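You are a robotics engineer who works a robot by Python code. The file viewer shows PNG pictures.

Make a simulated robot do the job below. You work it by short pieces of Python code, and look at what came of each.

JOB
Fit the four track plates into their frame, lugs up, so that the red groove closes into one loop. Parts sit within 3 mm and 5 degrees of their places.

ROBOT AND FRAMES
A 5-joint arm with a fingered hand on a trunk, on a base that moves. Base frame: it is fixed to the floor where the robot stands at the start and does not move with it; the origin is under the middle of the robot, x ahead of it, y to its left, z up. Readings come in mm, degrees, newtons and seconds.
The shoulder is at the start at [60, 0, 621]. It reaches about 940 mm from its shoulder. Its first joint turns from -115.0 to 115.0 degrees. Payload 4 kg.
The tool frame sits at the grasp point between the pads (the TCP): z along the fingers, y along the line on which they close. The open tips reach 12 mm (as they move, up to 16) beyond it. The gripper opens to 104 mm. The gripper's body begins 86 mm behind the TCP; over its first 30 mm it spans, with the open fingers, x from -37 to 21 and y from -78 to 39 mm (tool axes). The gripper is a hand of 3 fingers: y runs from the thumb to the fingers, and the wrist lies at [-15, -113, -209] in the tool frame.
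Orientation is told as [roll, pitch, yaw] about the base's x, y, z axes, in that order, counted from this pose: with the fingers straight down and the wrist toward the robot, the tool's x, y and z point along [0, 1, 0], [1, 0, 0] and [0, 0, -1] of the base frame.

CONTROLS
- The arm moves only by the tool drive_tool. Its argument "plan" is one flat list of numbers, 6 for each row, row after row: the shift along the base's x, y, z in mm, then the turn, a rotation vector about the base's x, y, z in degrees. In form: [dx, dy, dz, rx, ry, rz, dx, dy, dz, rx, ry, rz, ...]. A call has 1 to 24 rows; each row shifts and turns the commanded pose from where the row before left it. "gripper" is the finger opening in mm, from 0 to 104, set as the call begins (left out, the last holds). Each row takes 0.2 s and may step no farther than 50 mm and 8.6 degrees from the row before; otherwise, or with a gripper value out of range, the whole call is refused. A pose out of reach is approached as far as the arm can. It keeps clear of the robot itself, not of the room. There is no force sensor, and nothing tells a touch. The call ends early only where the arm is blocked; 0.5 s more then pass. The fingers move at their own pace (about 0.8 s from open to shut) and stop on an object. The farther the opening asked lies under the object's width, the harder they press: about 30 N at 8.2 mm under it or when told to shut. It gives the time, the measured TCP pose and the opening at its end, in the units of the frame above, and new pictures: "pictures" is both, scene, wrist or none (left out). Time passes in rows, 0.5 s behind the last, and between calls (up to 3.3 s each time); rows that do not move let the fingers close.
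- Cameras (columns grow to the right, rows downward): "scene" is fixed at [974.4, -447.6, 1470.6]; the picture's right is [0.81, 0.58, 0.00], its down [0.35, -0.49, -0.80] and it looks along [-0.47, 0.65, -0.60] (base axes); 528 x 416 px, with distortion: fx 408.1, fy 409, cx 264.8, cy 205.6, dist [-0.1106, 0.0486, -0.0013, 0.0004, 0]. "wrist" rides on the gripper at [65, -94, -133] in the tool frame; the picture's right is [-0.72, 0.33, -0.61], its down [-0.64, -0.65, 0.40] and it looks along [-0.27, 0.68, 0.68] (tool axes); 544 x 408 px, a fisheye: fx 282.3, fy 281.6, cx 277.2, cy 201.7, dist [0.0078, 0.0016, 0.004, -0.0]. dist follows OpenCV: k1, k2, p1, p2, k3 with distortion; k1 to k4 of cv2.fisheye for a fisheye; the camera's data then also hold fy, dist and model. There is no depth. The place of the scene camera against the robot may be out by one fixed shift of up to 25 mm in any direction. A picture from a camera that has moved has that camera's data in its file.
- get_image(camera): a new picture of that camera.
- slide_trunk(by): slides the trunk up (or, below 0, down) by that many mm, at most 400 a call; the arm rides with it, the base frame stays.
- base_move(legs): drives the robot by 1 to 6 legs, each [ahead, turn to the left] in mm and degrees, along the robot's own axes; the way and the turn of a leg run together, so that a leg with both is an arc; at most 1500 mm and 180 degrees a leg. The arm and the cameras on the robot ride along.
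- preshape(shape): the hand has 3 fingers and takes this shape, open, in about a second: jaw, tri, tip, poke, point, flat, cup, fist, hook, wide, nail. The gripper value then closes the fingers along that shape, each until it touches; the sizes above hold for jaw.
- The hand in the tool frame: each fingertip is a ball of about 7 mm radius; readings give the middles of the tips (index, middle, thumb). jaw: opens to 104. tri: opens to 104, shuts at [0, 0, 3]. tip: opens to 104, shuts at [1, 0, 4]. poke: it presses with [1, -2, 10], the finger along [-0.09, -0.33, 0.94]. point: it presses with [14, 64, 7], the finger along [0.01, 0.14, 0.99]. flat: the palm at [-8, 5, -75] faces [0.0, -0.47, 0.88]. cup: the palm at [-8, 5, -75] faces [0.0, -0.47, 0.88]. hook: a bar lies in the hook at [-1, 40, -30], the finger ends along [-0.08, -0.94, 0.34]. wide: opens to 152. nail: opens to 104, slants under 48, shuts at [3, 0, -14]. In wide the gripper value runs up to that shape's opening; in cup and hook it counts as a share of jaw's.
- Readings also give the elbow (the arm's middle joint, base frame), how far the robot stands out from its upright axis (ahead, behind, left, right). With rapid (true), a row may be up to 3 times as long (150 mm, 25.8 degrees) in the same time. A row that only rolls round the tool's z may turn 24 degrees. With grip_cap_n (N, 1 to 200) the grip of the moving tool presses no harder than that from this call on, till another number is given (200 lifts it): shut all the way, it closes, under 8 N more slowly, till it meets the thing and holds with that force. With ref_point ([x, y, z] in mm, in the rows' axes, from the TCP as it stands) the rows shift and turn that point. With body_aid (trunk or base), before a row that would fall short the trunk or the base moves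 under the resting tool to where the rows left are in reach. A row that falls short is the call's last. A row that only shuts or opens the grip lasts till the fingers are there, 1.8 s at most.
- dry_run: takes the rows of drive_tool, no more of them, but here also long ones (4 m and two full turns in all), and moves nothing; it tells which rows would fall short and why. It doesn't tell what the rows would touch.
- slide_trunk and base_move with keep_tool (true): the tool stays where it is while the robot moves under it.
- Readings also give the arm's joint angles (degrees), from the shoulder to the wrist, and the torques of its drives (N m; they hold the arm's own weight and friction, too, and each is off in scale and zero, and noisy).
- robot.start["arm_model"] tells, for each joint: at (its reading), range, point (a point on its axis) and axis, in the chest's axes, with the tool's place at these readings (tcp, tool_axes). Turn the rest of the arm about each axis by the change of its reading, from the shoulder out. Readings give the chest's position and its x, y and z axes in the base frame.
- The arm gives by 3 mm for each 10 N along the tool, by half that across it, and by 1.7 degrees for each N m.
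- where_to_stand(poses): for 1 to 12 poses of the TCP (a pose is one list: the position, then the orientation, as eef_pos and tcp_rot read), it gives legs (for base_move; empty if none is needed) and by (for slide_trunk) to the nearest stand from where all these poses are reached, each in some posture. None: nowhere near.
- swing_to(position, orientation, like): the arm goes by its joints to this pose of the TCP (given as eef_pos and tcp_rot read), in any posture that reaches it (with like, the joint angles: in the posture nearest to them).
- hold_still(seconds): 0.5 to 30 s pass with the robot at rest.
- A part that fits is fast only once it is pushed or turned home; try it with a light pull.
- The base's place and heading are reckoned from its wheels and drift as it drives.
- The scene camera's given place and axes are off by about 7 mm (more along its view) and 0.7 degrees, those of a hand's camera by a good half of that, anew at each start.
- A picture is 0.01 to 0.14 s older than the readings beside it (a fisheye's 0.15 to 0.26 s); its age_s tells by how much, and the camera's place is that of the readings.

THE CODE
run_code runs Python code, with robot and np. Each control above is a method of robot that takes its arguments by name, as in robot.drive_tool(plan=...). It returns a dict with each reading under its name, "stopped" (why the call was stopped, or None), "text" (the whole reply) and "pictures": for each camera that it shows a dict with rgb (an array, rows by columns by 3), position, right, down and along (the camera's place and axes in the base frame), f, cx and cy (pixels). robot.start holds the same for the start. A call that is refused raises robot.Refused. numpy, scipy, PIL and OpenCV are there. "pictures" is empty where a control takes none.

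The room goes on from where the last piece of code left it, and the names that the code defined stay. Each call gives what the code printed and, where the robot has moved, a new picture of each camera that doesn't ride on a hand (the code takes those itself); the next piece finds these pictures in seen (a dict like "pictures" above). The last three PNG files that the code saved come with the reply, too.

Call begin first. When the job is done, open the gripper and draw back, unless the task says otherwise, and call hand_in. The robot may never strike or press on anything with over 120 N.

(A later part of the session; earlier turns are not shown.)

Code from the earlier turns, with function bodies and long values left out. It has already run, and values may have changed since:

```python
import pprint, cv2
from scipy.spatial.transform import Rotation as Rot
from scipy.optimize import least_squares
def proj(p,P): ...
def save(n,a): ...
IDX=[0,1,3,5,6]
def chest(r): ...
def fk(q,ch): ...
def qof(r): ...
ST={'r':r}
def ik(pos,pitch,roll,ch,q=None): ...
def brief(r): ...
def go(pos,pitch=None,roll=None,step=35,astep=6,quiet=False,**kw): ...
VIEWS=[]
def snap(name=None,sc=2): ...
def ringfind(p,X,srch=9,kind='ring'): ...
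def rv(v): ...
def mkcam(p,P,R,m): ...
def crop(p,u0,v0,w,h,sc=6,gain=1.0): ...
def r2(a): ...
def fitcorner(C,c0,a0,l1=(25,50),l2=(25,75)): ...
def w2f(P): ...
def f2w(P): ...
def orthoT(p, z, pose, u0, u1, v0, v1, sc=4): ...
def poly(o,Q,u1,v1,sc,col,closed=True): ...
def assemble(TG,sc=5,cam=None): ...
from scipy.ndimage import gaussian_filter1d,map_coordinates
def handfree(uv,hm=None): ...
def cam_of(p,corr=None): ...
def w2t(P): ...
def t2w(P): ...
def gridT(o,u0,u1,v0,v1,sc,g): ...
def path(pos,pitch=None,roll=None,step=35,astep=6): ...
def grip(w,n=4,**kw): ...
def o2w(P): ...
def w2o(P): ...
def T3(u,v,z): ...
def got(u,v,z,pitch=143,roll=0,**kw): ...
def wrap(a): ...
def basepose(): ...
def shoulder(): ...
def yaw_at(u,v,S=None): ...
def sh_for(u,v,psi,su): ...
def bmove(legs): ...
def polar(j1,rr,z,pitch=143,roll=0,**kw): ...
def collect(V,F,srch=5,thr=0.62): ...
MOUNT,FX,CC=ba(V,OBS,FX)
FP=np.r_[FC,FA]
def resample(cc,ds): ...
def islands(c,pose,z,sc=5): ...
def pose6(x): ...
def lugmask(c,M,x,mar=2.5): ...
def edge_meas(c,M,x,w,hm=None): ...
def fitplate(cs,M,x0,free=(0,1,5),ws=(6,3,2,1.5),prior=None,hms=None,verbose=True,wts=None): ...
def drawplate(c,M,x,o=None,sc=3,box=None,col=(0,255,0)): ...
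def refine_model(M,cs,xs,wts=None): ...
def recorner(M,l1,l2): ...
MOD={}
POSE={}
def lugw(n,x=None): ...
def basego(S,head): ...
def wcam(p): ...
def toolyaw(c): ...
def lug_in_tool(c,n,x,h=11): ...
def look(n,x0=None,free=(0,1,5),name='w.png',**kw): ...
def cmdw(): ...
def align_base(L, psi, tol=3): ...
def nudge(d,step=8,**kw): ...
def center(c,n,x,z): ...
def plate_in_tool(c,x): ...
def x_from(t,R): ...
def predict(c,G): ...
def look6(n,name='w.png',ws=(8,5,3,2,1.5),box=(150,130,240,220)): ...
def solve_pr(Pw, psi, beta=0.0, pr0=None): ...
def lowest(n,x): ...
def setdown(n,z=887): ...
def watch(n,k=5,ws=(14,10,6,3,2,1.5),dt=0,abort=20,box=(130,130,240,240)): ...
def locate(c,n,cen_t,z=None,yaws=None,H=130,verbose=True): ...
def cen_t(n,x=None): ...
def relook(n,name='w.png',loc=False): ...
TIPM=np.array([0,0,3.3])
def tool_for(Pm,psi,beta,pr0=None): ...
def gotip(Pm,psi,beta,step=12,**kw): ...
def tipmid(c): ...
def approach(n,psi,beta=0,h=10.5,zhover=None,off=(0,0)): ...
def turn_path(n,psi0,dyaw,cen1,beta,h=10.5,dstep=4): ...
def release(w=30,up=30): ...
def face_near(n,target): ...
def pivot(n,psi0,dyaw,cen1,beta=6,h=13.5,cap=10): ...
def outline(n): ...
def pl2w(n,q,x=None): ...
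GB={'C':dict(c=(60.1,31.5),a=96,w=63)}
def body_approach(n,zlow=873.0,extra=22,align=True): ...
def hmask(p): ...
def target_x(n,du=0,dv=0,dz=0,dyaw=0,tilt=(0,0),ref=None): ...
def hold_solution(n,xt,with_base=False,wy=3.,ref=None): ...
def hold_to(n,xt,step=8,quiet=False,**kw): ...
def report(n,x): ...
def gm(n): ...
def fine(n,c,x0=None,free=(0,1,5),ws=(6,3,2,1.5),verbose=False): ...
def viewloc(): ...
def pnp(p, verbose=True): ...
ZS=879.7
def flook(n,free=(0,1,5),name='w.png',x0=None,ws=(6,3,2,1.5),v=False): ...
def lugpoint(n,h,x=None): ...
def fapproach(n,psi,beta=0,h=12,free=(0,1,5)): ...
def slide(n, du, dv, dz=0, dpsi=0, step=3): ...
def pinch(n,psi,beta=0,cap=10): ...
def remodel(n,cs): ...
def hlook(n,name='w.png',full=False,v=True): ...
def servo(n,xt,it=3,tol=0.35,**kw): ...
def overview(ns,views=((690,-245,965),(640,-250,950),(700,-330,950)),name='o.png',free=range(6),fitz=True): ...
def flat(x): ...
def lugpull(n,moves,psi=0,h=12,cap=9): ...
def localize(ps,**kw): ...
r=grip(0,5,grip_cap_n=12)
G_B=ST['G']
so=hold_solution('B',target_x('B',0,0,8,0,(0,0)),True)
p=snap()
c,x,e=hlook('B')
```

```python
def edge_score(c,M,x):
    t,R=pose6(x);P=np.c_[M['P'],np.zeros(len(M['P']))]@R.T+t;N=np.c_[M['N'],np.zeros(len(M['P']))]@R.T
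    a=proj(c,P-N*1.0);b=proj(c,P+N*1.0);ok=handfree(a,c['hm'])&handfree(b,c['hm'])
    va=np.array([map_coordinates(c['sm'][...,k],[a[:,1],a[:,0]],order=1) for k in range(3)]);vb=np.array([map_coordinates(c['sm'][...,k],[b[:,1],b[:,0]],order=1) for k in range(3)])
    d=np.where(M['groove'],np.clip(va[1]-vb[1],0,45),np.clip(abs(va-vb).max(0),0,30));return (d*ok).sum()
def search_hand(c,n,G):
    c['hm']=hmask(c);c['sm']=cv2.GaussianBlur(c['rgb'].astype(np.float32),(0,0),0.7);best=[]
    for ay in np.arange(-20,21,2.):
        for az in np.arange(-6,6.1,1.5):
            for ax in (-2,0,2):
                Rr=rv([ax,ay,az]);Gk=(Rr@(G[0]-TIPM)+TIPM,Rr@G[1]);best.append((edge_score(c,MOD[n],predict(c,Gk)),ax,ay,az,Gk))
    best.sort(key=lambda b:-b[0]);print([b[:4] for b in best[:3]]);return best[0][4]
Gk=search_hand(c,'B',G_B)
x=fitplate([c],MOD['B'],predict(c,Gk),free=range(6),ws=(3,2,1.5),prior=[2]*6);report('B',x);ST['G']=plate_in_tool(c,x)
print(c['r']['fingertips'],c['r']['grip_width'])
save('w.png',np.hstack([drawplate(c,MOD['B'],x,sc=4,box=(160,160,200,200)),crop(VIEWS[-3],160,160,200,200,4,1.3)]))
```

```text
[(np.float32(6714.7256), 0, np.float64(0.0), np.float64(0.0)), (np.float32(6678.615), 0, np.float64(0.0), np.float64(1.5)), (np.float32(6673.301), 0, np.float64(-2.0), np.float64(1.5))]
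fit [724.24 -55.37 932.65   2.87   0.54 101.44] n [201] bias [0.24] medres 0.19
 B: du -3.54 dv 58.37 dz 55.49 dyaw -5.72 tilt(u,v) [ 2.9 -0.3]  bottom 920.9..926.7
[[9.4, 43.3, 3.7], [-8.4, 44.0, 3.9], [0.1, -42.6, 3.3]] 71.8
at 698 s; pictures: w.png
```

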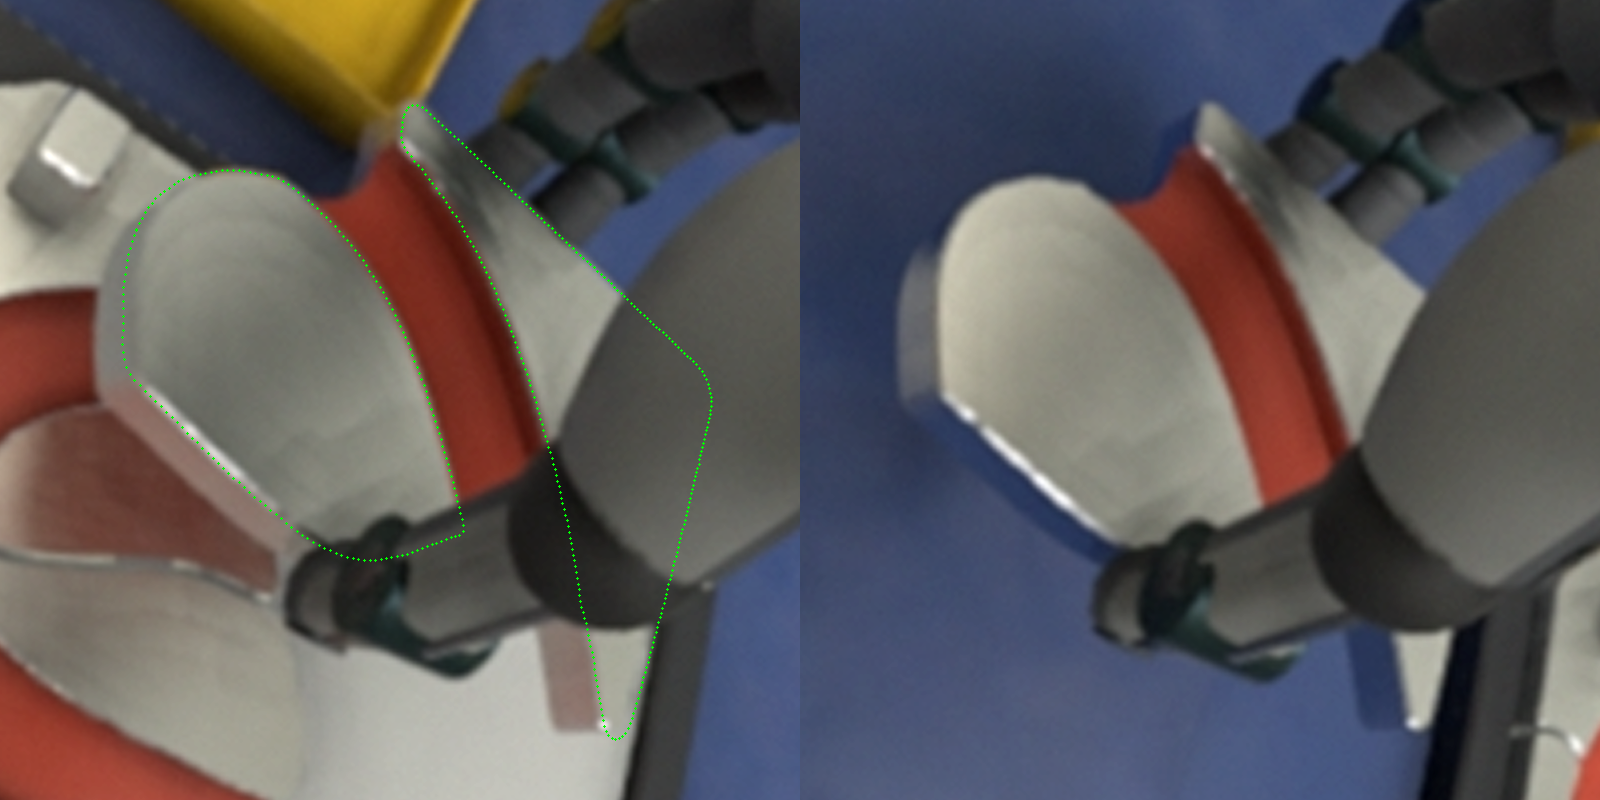

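```python
ST['G']=G_B
so=hold_solution('B',target_x('B',0,0,8,0,(0,0)));print(so)
hold_to('B',target_x('B',0,0,55),step=12)
nudge(np.r_[t2w([135,-55]),0],step=15,quiet=True);nudge([0,0,-30],quiet=True)
Gs=[]
for k in range(4):
    c,x=watch('B',1,ws=(5,3,2,1.5),box=(150,140,240,240));Gs.append(ST['G'])
def meanG(Gs): return np.mean([g[0] for g in Gs],0),Rot.from_matrix(np.array([g[1] for g in Gs])).mean().as_matrix()
G_B=meanG(Gs);ST['G']=G_B
print(hold_solution('B',target_x('B',0,0,8,0,(0,0))),hold_solution('B',target_x('B',0,0,8,0,(0,0)),True)['d'])
```

```text
{'q': array([102.77,  16.34, 112.19,  12.85,  -9.5 ]), 'd': np.float64(0.0), 'P': array([700.04, -41.73, 887.2 ]), 'pr': (np.float64(141.38116549413033), np.float64(-9.504163983071969)), 'err': array([0.26, 0.03, 0.02])}
pr [141.4  -9.5] orient err [0.26 0.03 0.02]
 t 704.1 yaw 86.3 rel 2.5 tilt(about y,x) [ 0.3 -1.5] lug [-37.1  18.   -6.3] w 70.3 tips [ 7.9 42.4  3.8] [-9.  43.5  4.6] [ -0.4 -42.8   3. ] low 889.6
 t 704.6 yaw 86.3 rel 2.5 tilt(about y,x) [ 0.2 -1.5] lug [-37.1  18.1  -6.2] w 70.3 tips [ 7.9 42.4  3.8] [-9.  43.5  4.6] [ -0.4 -42.8   3. ] low 889.6
 t 705.1 yaw 86.3 rel 2.5 tilt(about y,x) [ 0.3 -1.4] lug [-37.1  18.   -6.3] w 70.3 tips [ 7.9 42.4  3.8] [-9.  43.5  4.6] [ -0.4 -42.8   3. ] low 889.6
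 t 705.6 yaw 86.3 rel 2.5 tilt(about y,x) [ 0.3 -1.5] lug [-37.   17.9  -6.4] w 70.3 tips [ 7.9 42.4  3.8] [-9.  43.5  4.6] [ -0.4 -42.8   3. ] low 889.7
{'q': array([102.65,  16.49, 111.16,  15.09, -11.04]), 'd': np.float64(0.0), 'P': array([698.71, -41.76, 888.53]), 'pr': (np.float64(142.74529126851553), np.float64(-11.039010962403404)), 'err': array([-0.68, -0.07, -0.05])} -10.088448844677707
at 706 s; pictures: scene, w.png
```

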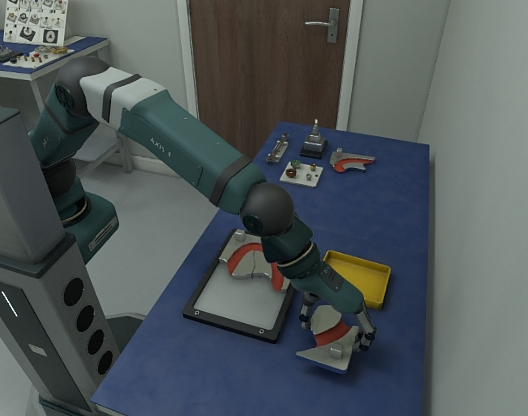

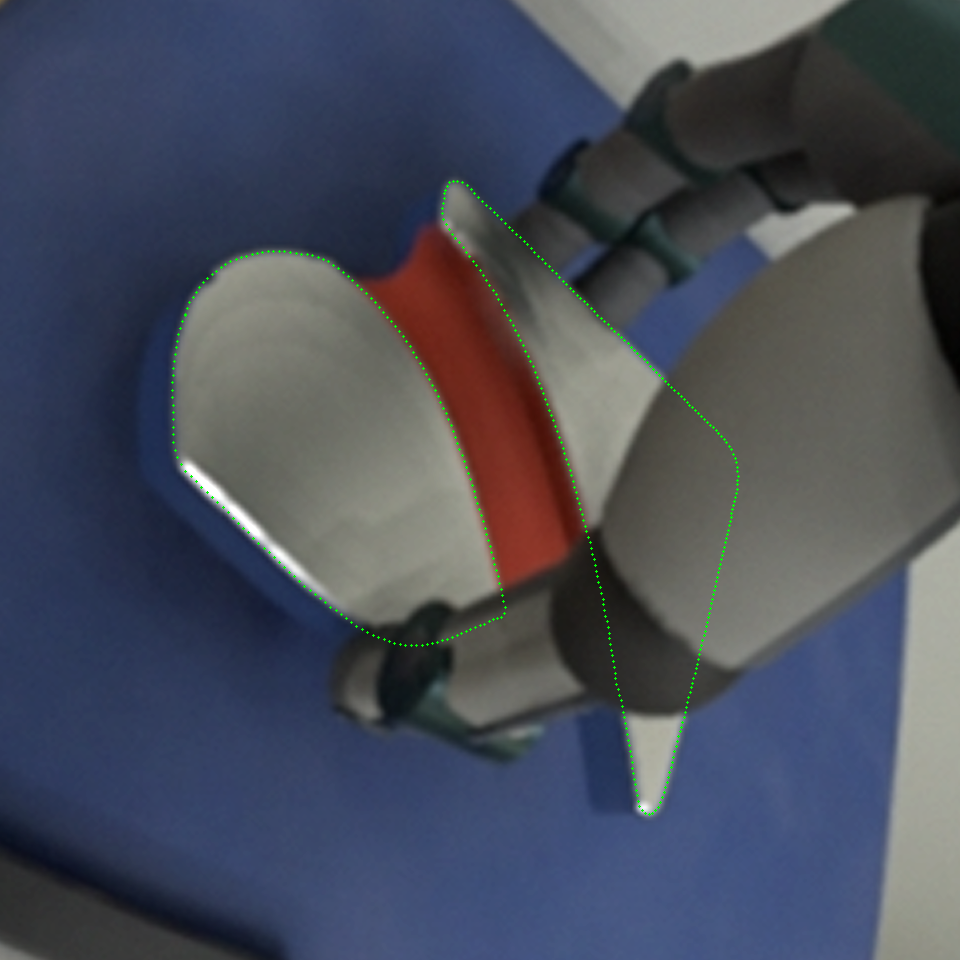

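```python
def sm(n):
    M=dict(MOD[n]);P=M['P'];M['use']=M['groove']|(abs(P[:,0])<0.8)|(abs(P[:,1])<0.8);return M
def hlook(n,name='w.png',v=False,Gref=None):
    c=pnp(snap(),v);G=Gref or ST['Gref'];M=sm(n);P3=np.c_[M['P'],np.zeros(len(M['P']))]
    def mk(y): Rr=rv(y[3:6]);return (Rr@(G[0]-TIPM)+TIPM+y[:3],Rr@G[1])
    y=np.zeros(7);sg=np.array([0.6,0.5,0.25,0.25,0.5,1.2,0.15])
    for w in (3.5,2,1.5):
        i,uv,nn=edge_meas(c,M,predict(c,mk(y)),w)
        def f(y):
            t,R=pose6(predict(c,mk(y)));return np.r_[(((uv-proj(c,P3[i]@R.T+t))*nn).sum(1)-y[6]),y/sg*0.6]
        def loss(z):
            k=len(i);rho=np.array([np.log1p(z),1/(1+z),-1/(1+z)**2]);rho[0,k:]=z[k:];rho[1,k:]=1;rho[2,k:]=0;return rho
        so=least_squares(f,y,loss=loss,f_scale=0.2*w);y=so.x
    ST['G']=mk(y);x=predict(c,ST['G']);print('  in-hand change',y.round(2),'n',len(i),'med %.2f'%np.median(abs(so.fun)),'tq',np.array(c['r']['joint torques'])[IDX]);e=report(n,x)
    if name: save(name,drawplate(c,MOD[n],x,sc=3,box=(80,110,340,290)))
    return c,x,e
ST['Gref']=G_B
nudge([0,0,15],quiet=True)
bmove([[-10,0]])
hold_to('B',target_x('B',-0.4,-0.3,35),step=15)
p=snap();localize([p])
hold_to('B',target_x('B',-0.4,-0.3,17),step=6)
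c,x,e=hlook('B',v=True)
for n in 'AC': report(n,fine(n,c,ws=(3,2,1.5)))
```

```text
base [[-10, 0]] -> [ 108.22 -233.95   91.3 ] stop None
pr [142.7  -9.9] orient err [0.06 0.01 0.  ]
loc [-2.48 -9.33 -0.72] shift at marks [0.82 0.74] marks [0] res [[-0.0, 0.0]]
pr [142.7 -10. ] orient err [-0.03 -0.   -0.  ]
 pnp [0] [ 0.01  0.09  0.03  0.    0.   -0.  ] res [-0.   -0.01]
  in-hand change [ 0.58  0.15  0.28  0.01  1.42  1.03 -0.06] n 122 med 0.17 tq [ -0.02 -14.02  -8.14  -0.92   0.06]
 B: du -0.39 dv 1.60 dz 17.32 dyaw -1.18 tilt(u,v) [ 1.6 -0.2]  bottom 883.8..887.0
 A: du 0.21 dv 0.08 dz 0.00 dyaw 0.34 tilt(u,v) [0. 0.]  bottom 868.0..868.0
 C: du 0.71 dv 0.57 dz 0.00 dyaw -0.92 tilt(u,v) [0. 0.]  bottom 868.0..868.0
at 712 s; pictures: scene, w.png
```

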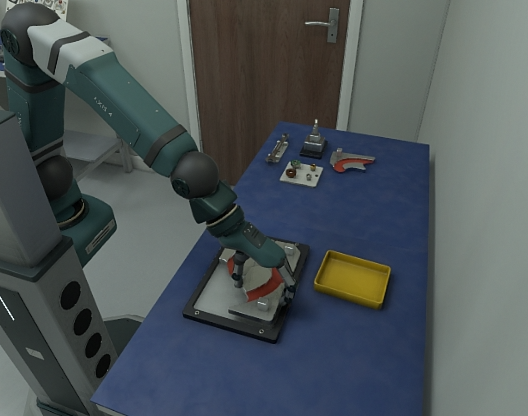

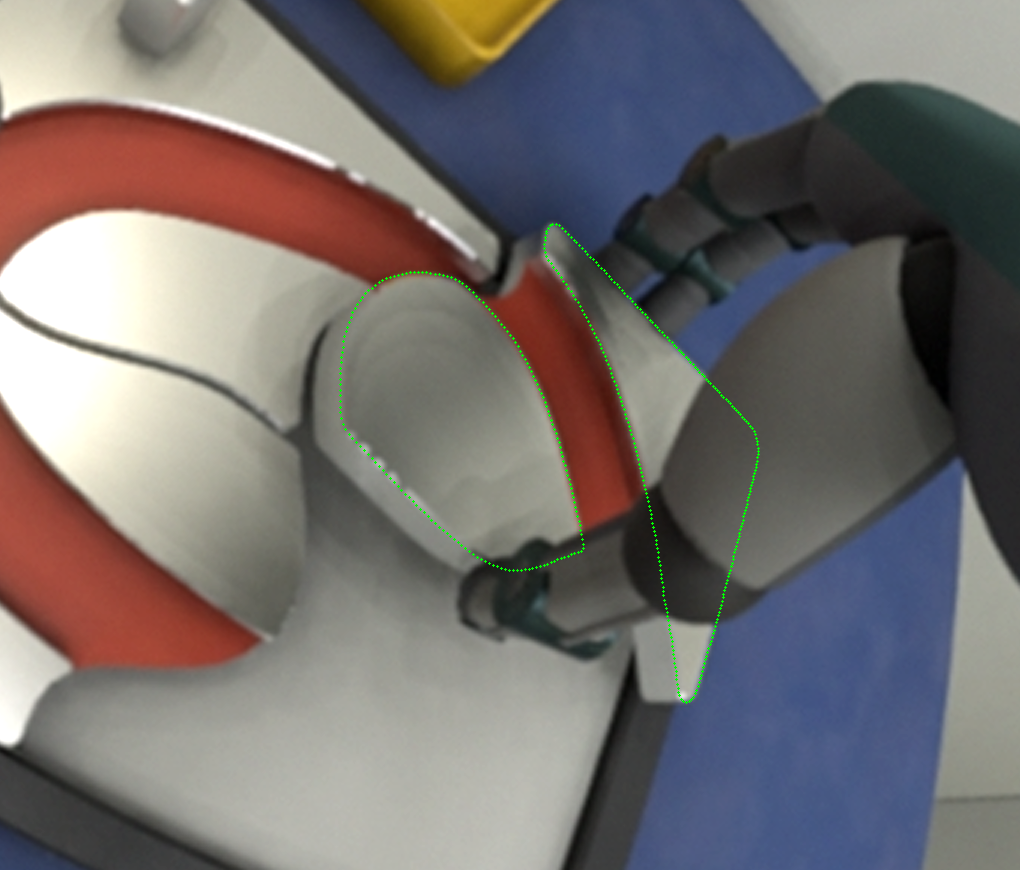

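```python
SEAT={'C':flat(POSE['C']),'A':flat(POSE['A'])}
def heldmask(c,n,G):
    t,R=pose6(predict(c,G));O=MOD[n]['out'];m=np.zeros((408,544),np.uint8)
    for z in (0,-4,-8,-11.7): cv2.fillPoly(m,[np.round(proj(c,np.c_[O,np.full(len(O),z)]@R.T+t)).astype(np.int32)],1)
    return cv2.dilate(m,np.ones((9,9),np.uint8))
def pnp(p,verbose=True):
    c0=wcam(p);obs=[];hm=hmask(p)
    if ST.get('held'): hm=hm|heldmask(c0,ST['held'],ST['G'])
    for k in range(6):
        X=FX[k];uv=proj(c0,X);d=X-c0['position']
        if handfree(uv+np.array([[5,0],[-5,0],[0,5],[0,-5]]),hm).all() and -d[2]/np.linalg.norm(d)>0.5:
            u,sc=ringfind(c0,X,5,'ring' if k<4 else 'dark')
            if sc>0.62: obs.append((k,u))
    def cam(y): return mkcam(p,c0['P']+y[:3],rv(y[3:6])@c0['R'],MOUNT)
    y=np.zeros(7)
    for w in ((4,2,1.5) if ST.get('useseat') else (0,)):
        E=[]
        if w:
            for n,xs in SEAT.items():
                M=sm(n);i,uv,nn=edge_meas(cam(y),M,xs,w,hm);t,R=pose6(xs);E.append((np.c_[M['P'][i],np.zeros(len(i))]@R.T+t,uv,nn))
        def f(y):
            c=cam(y);e=[((uv-proj(c,P))*nn).sum(1)-y[6] for P,uv,nn in E if len(P)]
            e=np.concatenate(e) if e else np.zeros(0);s_=0.25*max(w,1);e=np.sign(e)*s_*np.sqrt(np.log1p((e/s_)**2))/0.7
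            return np.r_[np.concatenate([(proj(c,FX[k])[0]-u)/0.25 for k,u in obs]) if obs else [],e,y[:2]/0.9,y[2]/0.5,y[3:5]/0.07,y[5]/0.15,y[6]/0.2]
        so=least_squares(f,y);y=so.x
    if verbose: print(' pnp',[k for k,u in obs],[len(e[0]) for e in E],y,'res',so.fun[:2*len(obs)]*0.25)
    return cam(y)
ST['held']='B';ST['useseat']=True
c,x,e=hlook('B',v=True)
c,x,e=hlook('B',v=True)
save('w.png',crop(c,160,160,200,200,5,1.3))
```

```text
pnp [0] [267, 315] [-0.22 -0.31  0.22  0.01  0.09 -0.01 -0.05] res [ 0.03 -0.25]
  in-hand change [ 0.54  0.14  0.28 -0.01  1.4   1.03 -0.07] n 122 med 0.17 tq [ -0.02 -13.91  -8.21  -0.93   0.06]
 B: du -0.75 dv 1.25 dz 17.51 dyaw -1.18 tilt(u,v) [ 1.6 -0.2]  bottom 884.0..887.2
 pnp [0] [267, 315] [-0.22 -0.3   0.22  0.02  0.1  -0.01 -0.04] res [ 0.04 -0.25]
  in-hand change [ 0.52  0.13  0.28 -0.02  1.39  1.11 -0.09] n 122 med 0.18 tq [ -0.01 -13.95  -8.11  -0.92   0.06]
 B: du -0.77 dv 1.24 dz 17.52 dyaw -1.26 tilt(u,v) [ 1.6 -0.2]  bottom 884.0..887.2
at 713 s; pictures: scene, w.png
```

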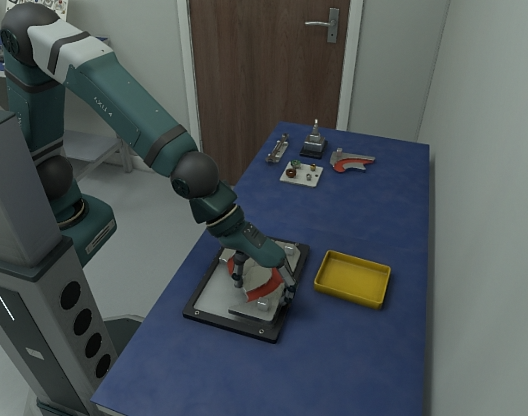

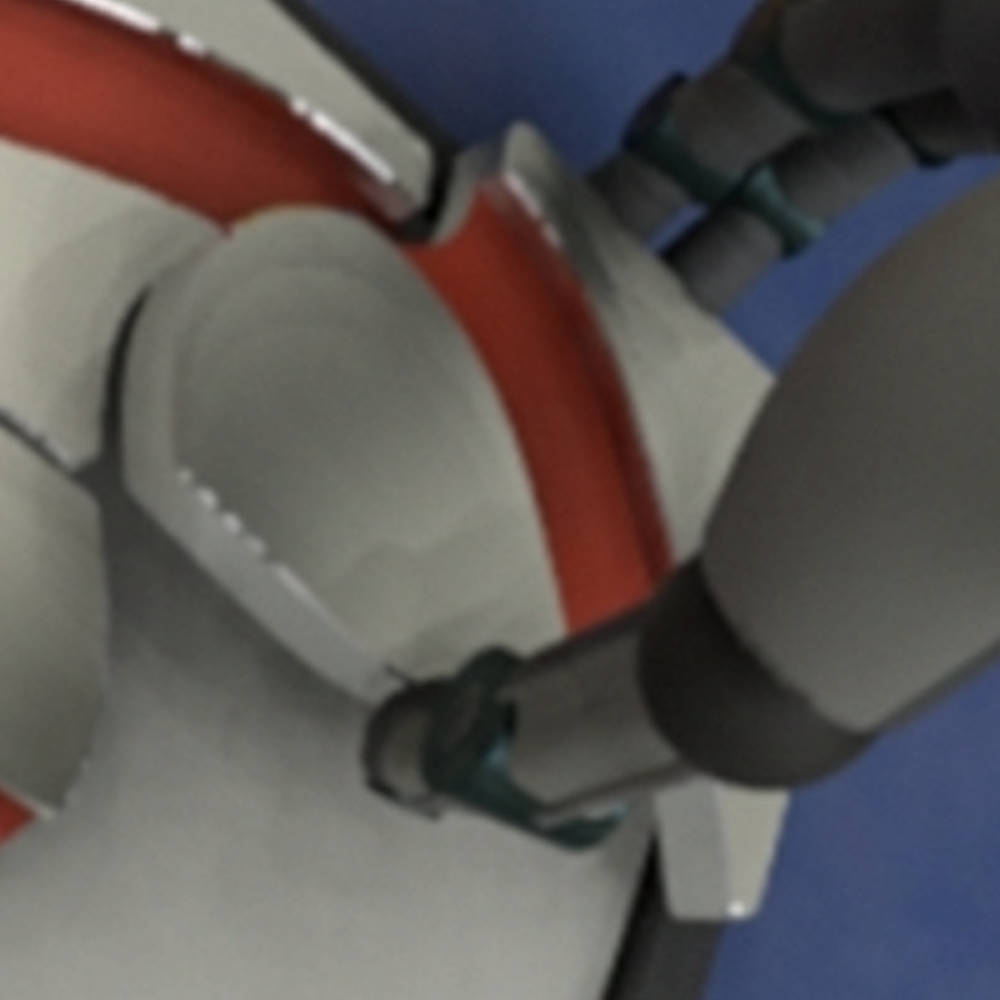

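```python
def adj(n,du=0,dv=0,dz=0,dyaw=0,dpitch=0,step=1.5):
    pr=(ST['pr'][0]+dpitch,ST['pr'][1]-dyaw/0.8);ch=chest(ST['r'])
    q,_=ik(ST['cmd'][0],*pr,ch,qof(ST['r']));Rn=fk(q,ch)[1];g=ST['G'][0]+ST['G'][1]@np.r_[MOD[n]['com'],0]
    P=w2o(cmdw()+np.r_[t2w([du,dv]),dz])-(Rn-ST['cmd'][1])@g;ST['pr']=pr;go(P,*pr,step=step,quiet=True)
    c,x,e=hlook(n,None);save('w.png',crop(c,160,160,200,200,5,1.3));return c,x,e
c,x,e=adj('B',0.3,-1.8,-4,1.2)
```

```text
in-hand change [ 0.15 -0.36  0.18  0.06  0.1  -0.48 -0.08] n 119 med 0.11 tq [  0.05 -14.05  -8.13  -0.92   0.08]
 B: du -1.53 dv -0.55 dz 14.08 dyaw 1.73 tilt(u,v) [-0.8  0.5]  bottom 881.3..883.1
at 715 s; pictures: scene, w.png
```

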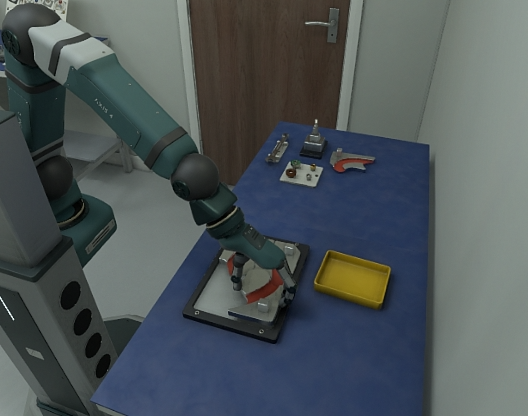

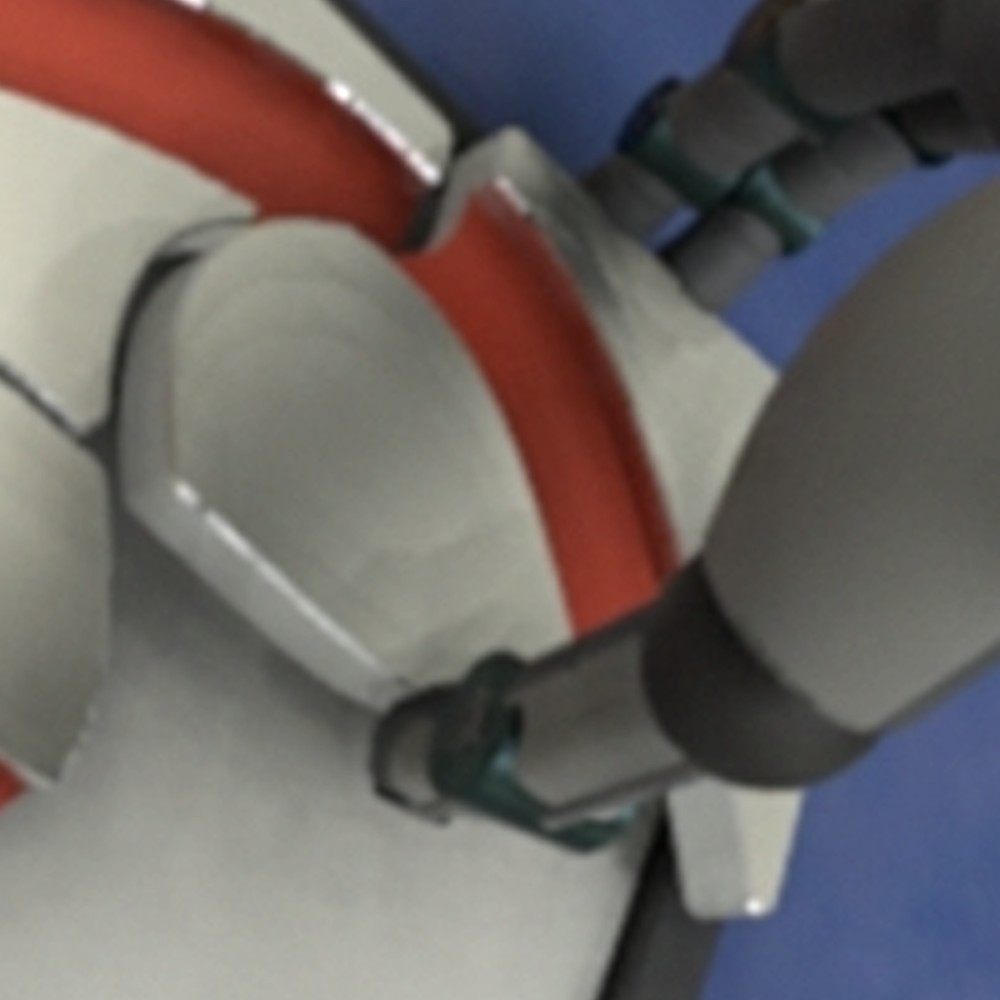

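```python
c,x,e=adj('B',1.1,0,-1,-1.2)
c,x,e=hlook('B',None)
```

```text
in-hand change [ 0.63 -0.48  0.28  0.    0.36  0.65 -0.1 ] n 120 med 0.17 tq [ -0.08 -13.83  -8.27  -0.9    0.07]
 B: du -1.08 dv -0.47 dz 12.44 dyaw -0.65 tilt(u,v) [ 0.3 -0.1]  bottom 880.2..880.8
  in-hand change [ 0.62 -0.51  0.27  0.02  0.34  0.77 -0.09] n 121 med 0.12 tq [  0.02 -14.08  -8.1   -0.92   0.05]
 B: du -0.92 dv -0.29 dz 12.57 dyaw -0.73 tilt(u,v) [ 0.3 -0. ]  bottom 880.3..880.9
at 716 s; pictures: scene, w.png
```

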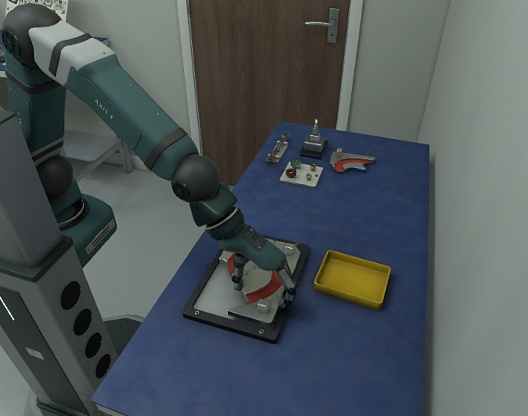

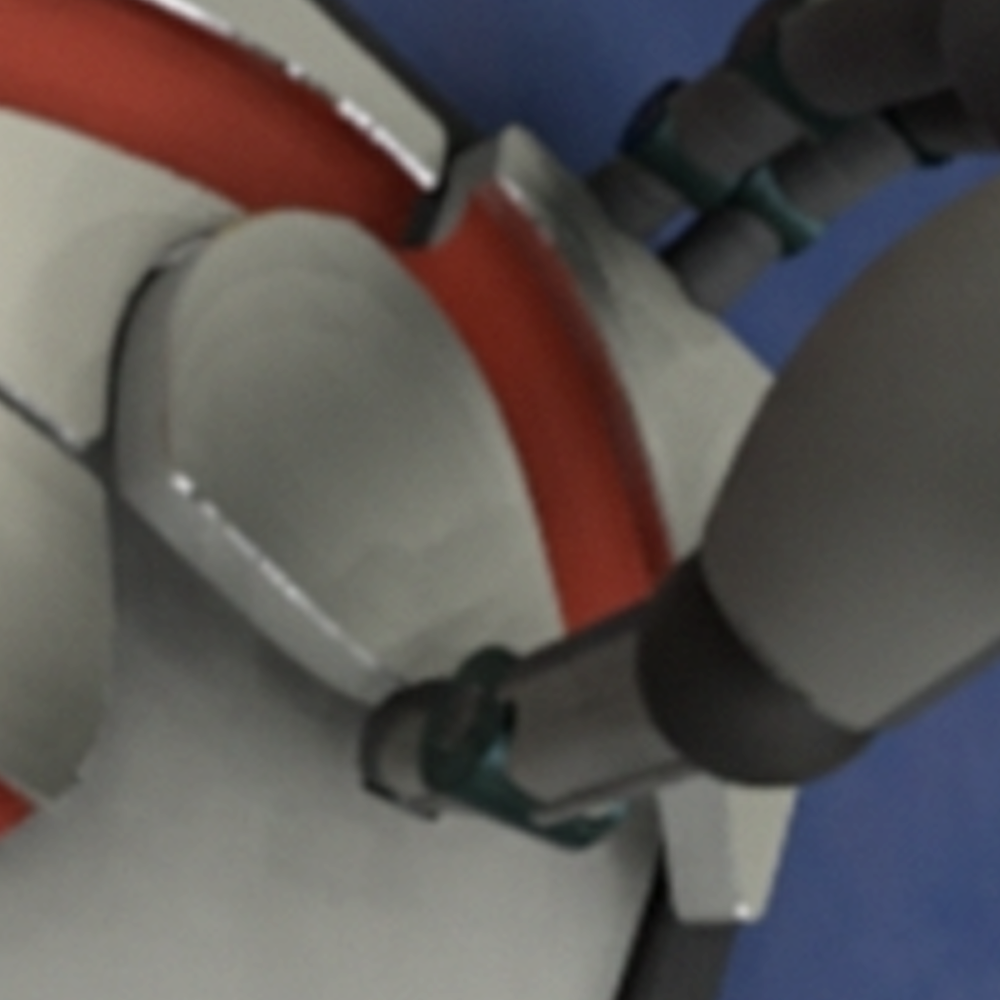

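```python
c,x,e=adj('B',0.3,0,-2.5,0.2)
c,x,e=adj('B',0,0,-2.0,0)
```

```text
in-hand change [ 0.52 -0.41  0.22  0.06  0.1   0.35 -0.03] n 120 med 0.14 tq [ -0.26 -14.55  -8.1   -0.98   0.12]
 B: du 0.47 dv 0.19 dz 10.23 dyaw -0.27 tilt(u,v) [0. 0.]  bottom 878.2..878.3
  in-hand change [ 1.58 -1.32  0.46  0.02  0.26  2.52 -0.03] n 112 med 0.20 tq [ -2.45 -13.93  -8.16  -1.05   0.3 ]
 B: du -1.12 dv 0.84 dz 8.15 dyaw -2.39 tilt(u,v) [ 0.2 -0.2]  bottom 875.9..876.4
at 719 s; pictures: scene, w.png
```

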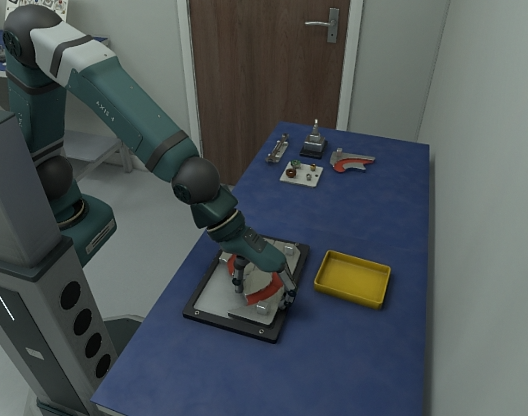

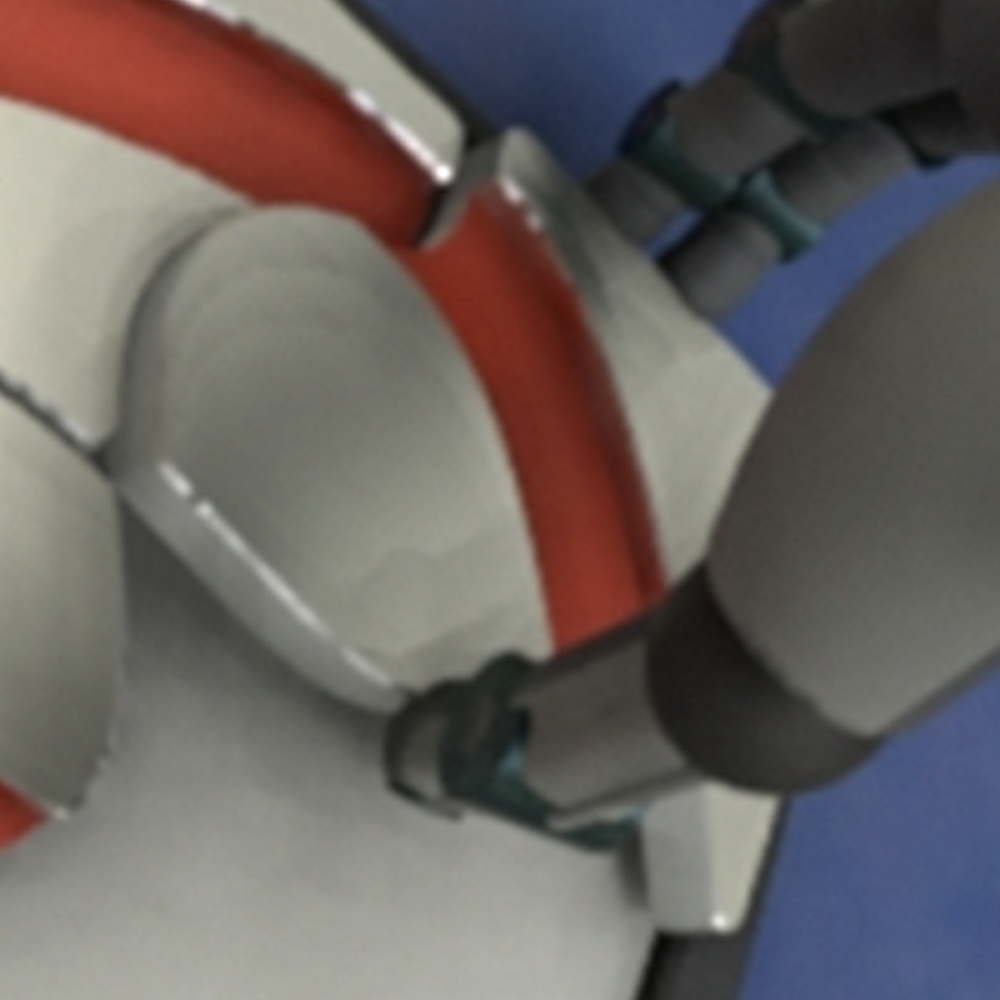

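```python
c,x,e=adj('B',0.3,-0.8,-1.2,0);print(c['r']['fingertips'])
r=grip(88,5);brief(r);ST['held']=None
nudge([0,0,12],step=4,quiet=True);nudge([0,0,35],step=10,quiet=True)
r=robot.preshape(shape='tip');ST['r']=r;grip(30,4)
POSE['B']=target_x('B')
cs=overview('CAB',views=((690,-320,985),(720,-360,950),(620,-330,950)),free=range(6))
```

```text
in-hand change [ 1.95 -1.53  0.55  0.13  0.39  3.33  0.1 ] n 108 med 0.25 tq [ -3.02 -13.54  -7.94  -1.05   0.39]
 B: du -1.64 dv 0.72 dz 7.01 dyaw -3.23 tilt(u,v) [ 0.1 -0.1]  bottom 874.8..875.2
[[8.1, 41.6, 4.2], [-8.7, 42.1, 3.6], [-1.9, -42.6, 3.0]]
t 721.8 pos [699.6, -43.2, 887.6] rot [-6.1, 0.1, 15.4] w 87.9 q [101.9  16.4 111.4  14.9 -10.2] tq [  0.08 -13.06  -7.07  -0.67   0.06] stop None
fit [543.3   51.74 876.7   -0.18  -1.77 -72.8 ] n [50, 0, 103] bias [-0.06  0.   -0.2 ] medres 0.06
 C: du -0.03 dv 0.12 dz -1.32 dyaw 0.03 tilt(u,v) [-0.7 -1.6]  bottom 865.1..868.4
fit [ 686.93   95.89  876.55   -1.94    1.13 -162.73] n [178, 55, 206] bias [-0.52 -0.72 -0.05] medres 0.10
 A: du 0.37 dv -0.14 dz -0.66 dyaw 0.11 tilt(u,v) [-1.5  1.6]  bottom 865.4..869.6
fit [ 745.63 -107.45  877.35    0.67    2.18  104.63] n [125, 125, 125] bias [-0.13 -0.32 -0.36] medres 0.12
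 B: du -1.38 dv 0.46 dz -0.02 dyaw -2.53 tilt(u,v) [1.3 1.9]  bottom 865.8..870.4
at 732 s; pictures: scene, w.png, o.png
```

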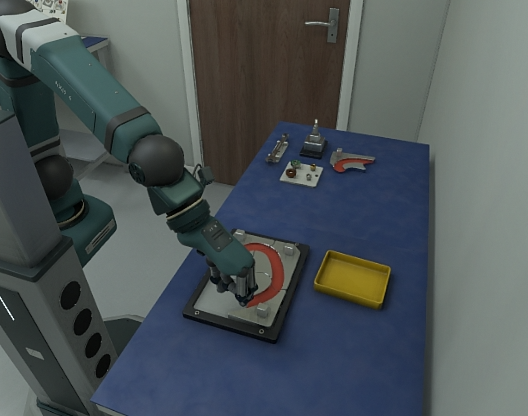

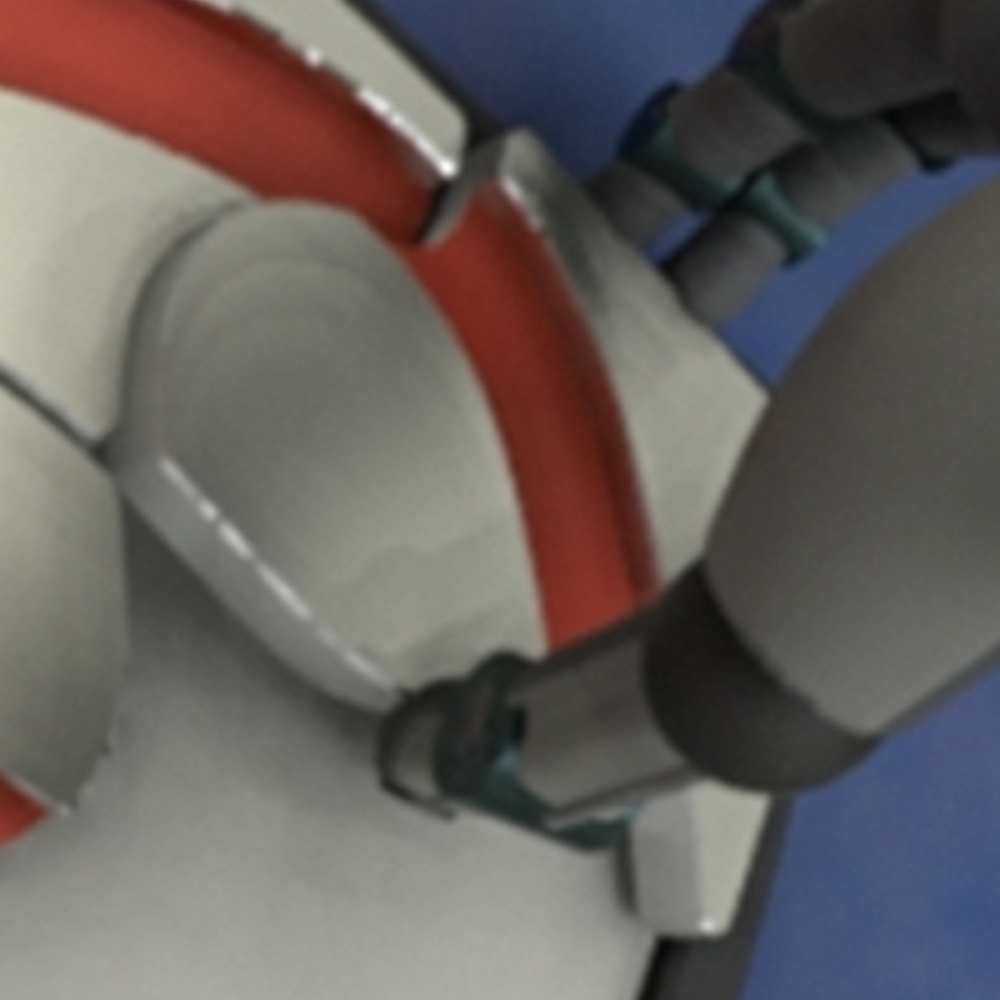

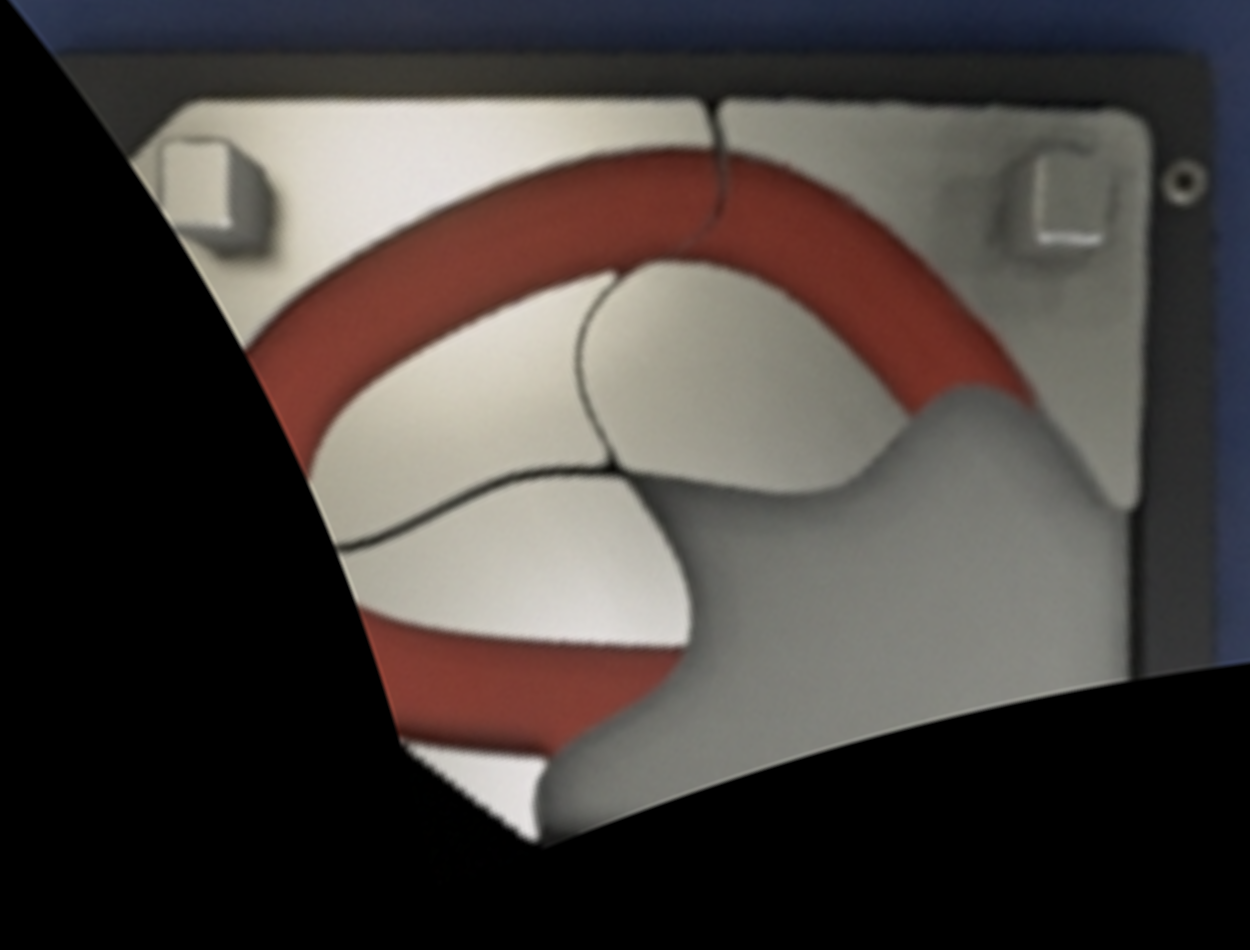

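```python
POSE['A']=SEAT['A'].copy();POSE['C']=SEAT['C'].copy()
POSE['B']=fitplate(cs,sm('B'),flat(POSE['B']),ws=(4,2,1.5));report('B',POSE['B'])
lugpull('B',[(2.5,-0.5),(1.2,-1.5)],psi=-2)
ST['useseat']=False
def overview(ns,views=((660,-310,1000),(690,-350,955),(620,-330,950),(660,-230,965)),name='o.png',free=(0,1,5)):
    cs=[];ST['pr']=(143,0)
    for v_ in views: got(*v_,quiet=True);cs.append(pnp(snap(),False))
    for n in ns:
        x=fitplate(cs,sm(n),POSE[n],free=free,ws=(5,3,2,1.5),prior=[9,9,9,5,5,9]);report(n,x);POSE[n]=x
    b=(-95,95,-125,125);o=orthoT(cs[0],ZS,FP,*b,5)
    save(name,o);return cs
cs=overview('CAB')
```

```text
fit [ 746.55 -106.1   879.7     0.      0.    105.31] n [280, 279, 257] bias [-0.08 -0.23  0.01] medres 0.17
 B: du -0.75 dv 1.09 dz 0.00 dyaw -1.85 tilt(u,v) [0. 0.]  bottom 868.0..868.0
tips-lug [-0.38 -0.1 ] 1.1062753283853226
t 740.5 pos [726.1, -71.0, 896.5] rot [-8.7, -0.1, 15.9] w 9.7 q [104.7  18.8 106.6  16.7 -14.4] tq [  0.2  -14.96  -8.32  -1.19   0.06] stop None
t 741.6 pos [726.9, -71.8, 895.8] rot [-8.9, 0.0, 15.9] w 9.6 q [104.8  19.  106.1  17.1 -14.4] tq [  0.93 -14.99  -9.67  -1.67   0.03] stop None
fit [543.43  51.31 879.7    0.     0.   -72.73] n [146, 0, 124, 348] bias [-0.09  0.    0.38 -0.13] medres 0.13
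 C: du 0.06 dv -0.29 dz 0.00 dyaw 0.11 tilt(u,v) [0. 0.]  bottom 868.0..868.0
fit [ 686.79   96.07  879.7     0.      0.   -162.52] n [334, 180, 271, 327] bias [ 0.02 -0.66 -0.66  0.03] medres 0.15
 A: du 0.46 dv -0.10 dz 0.00 dyaw 0.32 tilt(u,v) [0. 0.]  bottom 868.0..868.0
fit [ 749.4  -104.47  879.7     0.      0.    107.41] n [279, 280, 254, 181] bias [ 0.13 -0.22 -0.05  0.26] medres 0.22
 B: du 0.58 dv 0.46 dz 0.00 dyaw 0.25 tilt(u,v) [0. 0.]  bottom 868.0..868.0
at 751 s; pictures: scene, w0.png, o.png
```

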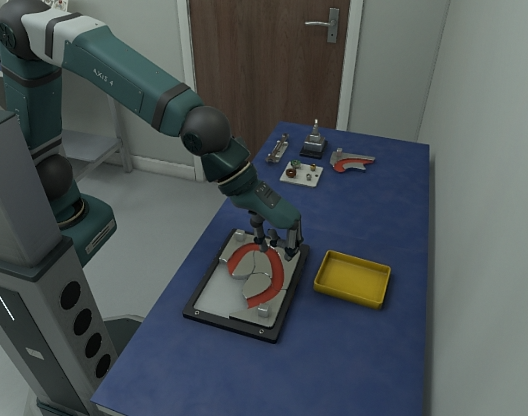

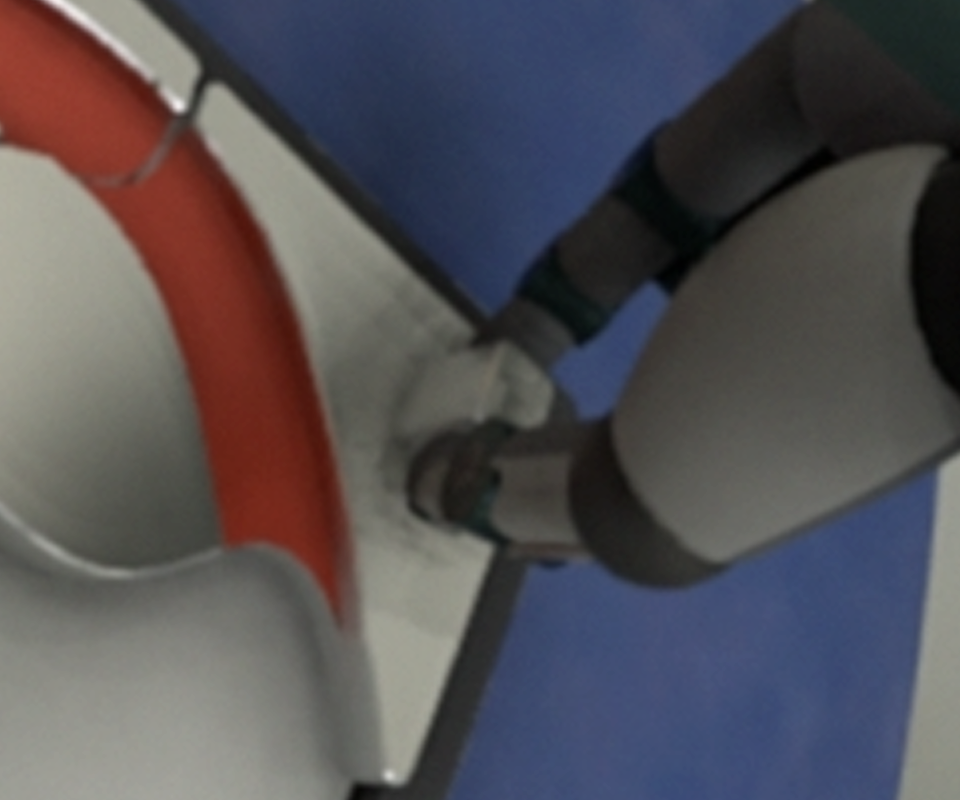

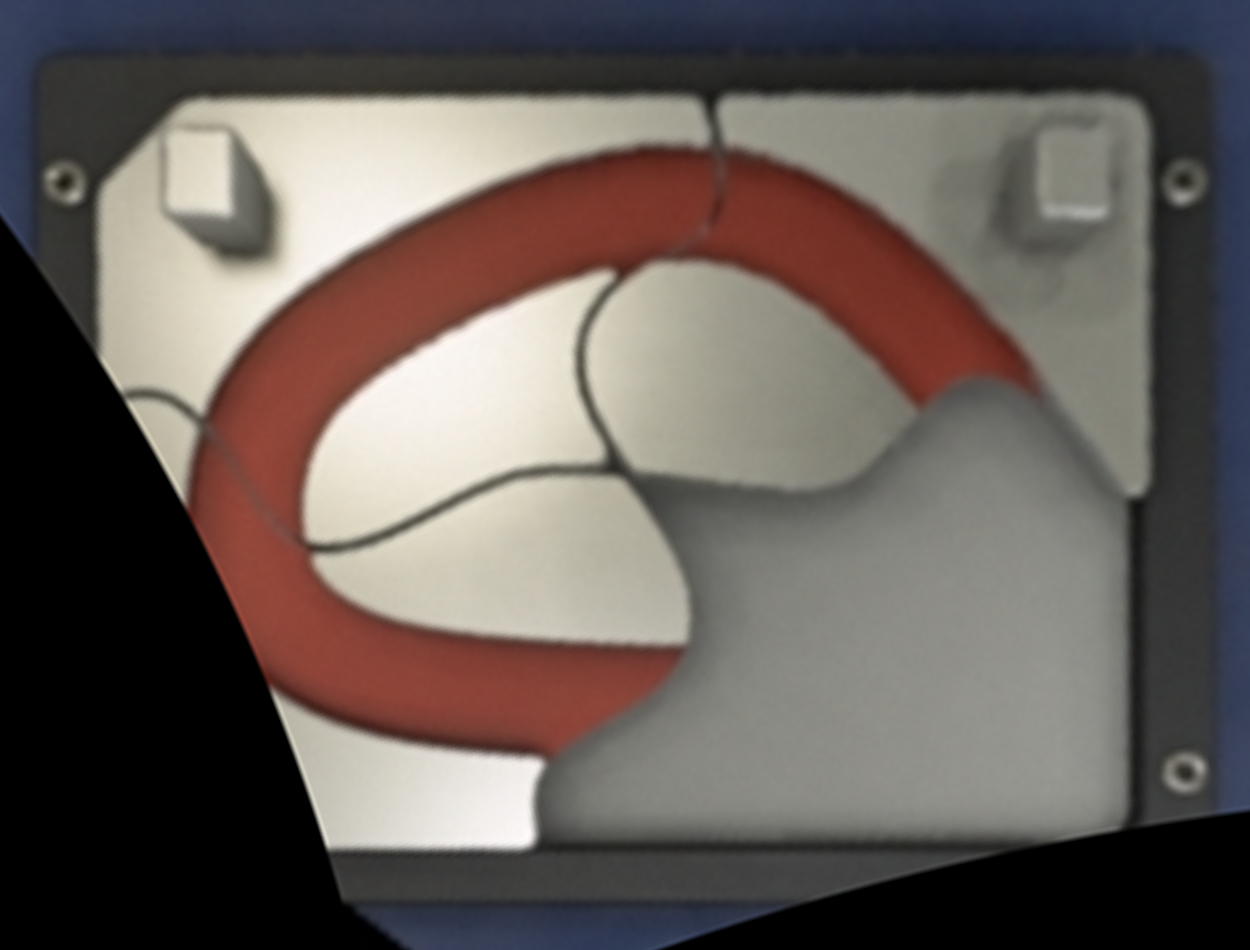

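```python
SEAT={n:flat(POSE[n]) for n in 'CAB'}
got(640,-150,990)
bmove([[110,0]])
got(700,120,1030);p1=snap();localize([p1])
got(600,120,1030);p2=snap();localize([p2])
got(770,190,1000);c,x=relook('D',None)
print(shoulder())
save('w.png',np.hstack([crop(p_,0,0,272,408,2,1.3) for p_ in (p1,p2,c)]))
```

```text
t 752.5 pos [656.0, 65.1, 990.7] rot [0.3, 0.0, 18.8] w 30.5 q [ 90.1   6.8 106.   30.2   0.3] tq [ -0.29 -11.54  -7.54  -0.75   0.08] stop None
base [[110, 0]] -> [ 106.71 -124.34   91.34] stop None
t 755.5 pos [632.4, 336.2, 1030.1] rot [-0.2, 0.0, 33.8] w 30.5 q [75.7 20.6 81.3 41.1 -0.3] tq [ -0.52 -15.02  -7.9   -0.71   0.08] stop None
loc [-4.61 -6.83 -0.85] shift at marks [-1.36  1.36] marks [4, 5] res [[-0.0, -0.0], [0.0, 0.0]]
t 757.0 pos [538.2, 307.0, 1027.3] rot [0.0, -0.2, 36.5] w 30.5 q [ 72.8   4.6 102.5  35.7  -0.1] tq [ -0.35 -10.7   -8.25  -0.65   0.09] stop None
loc [-3.55 -7.92 -0.75] shift at marks [ 0.61 -0.14] marks [0, 4, 5] res [[-0.1, 0.0], [-0.0, 0.1], [0.1, -0.1]]
t 759.1 pos [678.7, 424.5, 999.1] rot [0.0, 0.3, 37.5] w 30.5 q [71.8 39.2 57.1 46.9 -0.2] tq [  0.16 -18.92  -7.99  -0.64   0.1 ] stop None
fit [544.92 492.98 871.7    0.     0.   290.69] n [539] bias [-0.14] medres 0.13
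 plate yaw 273.5 centre [728.83 281.19] lug [687.25 290.82] tool yaw 19.6
[104.7  -62.65]
at 760 s; pictures: scene, w.png
```

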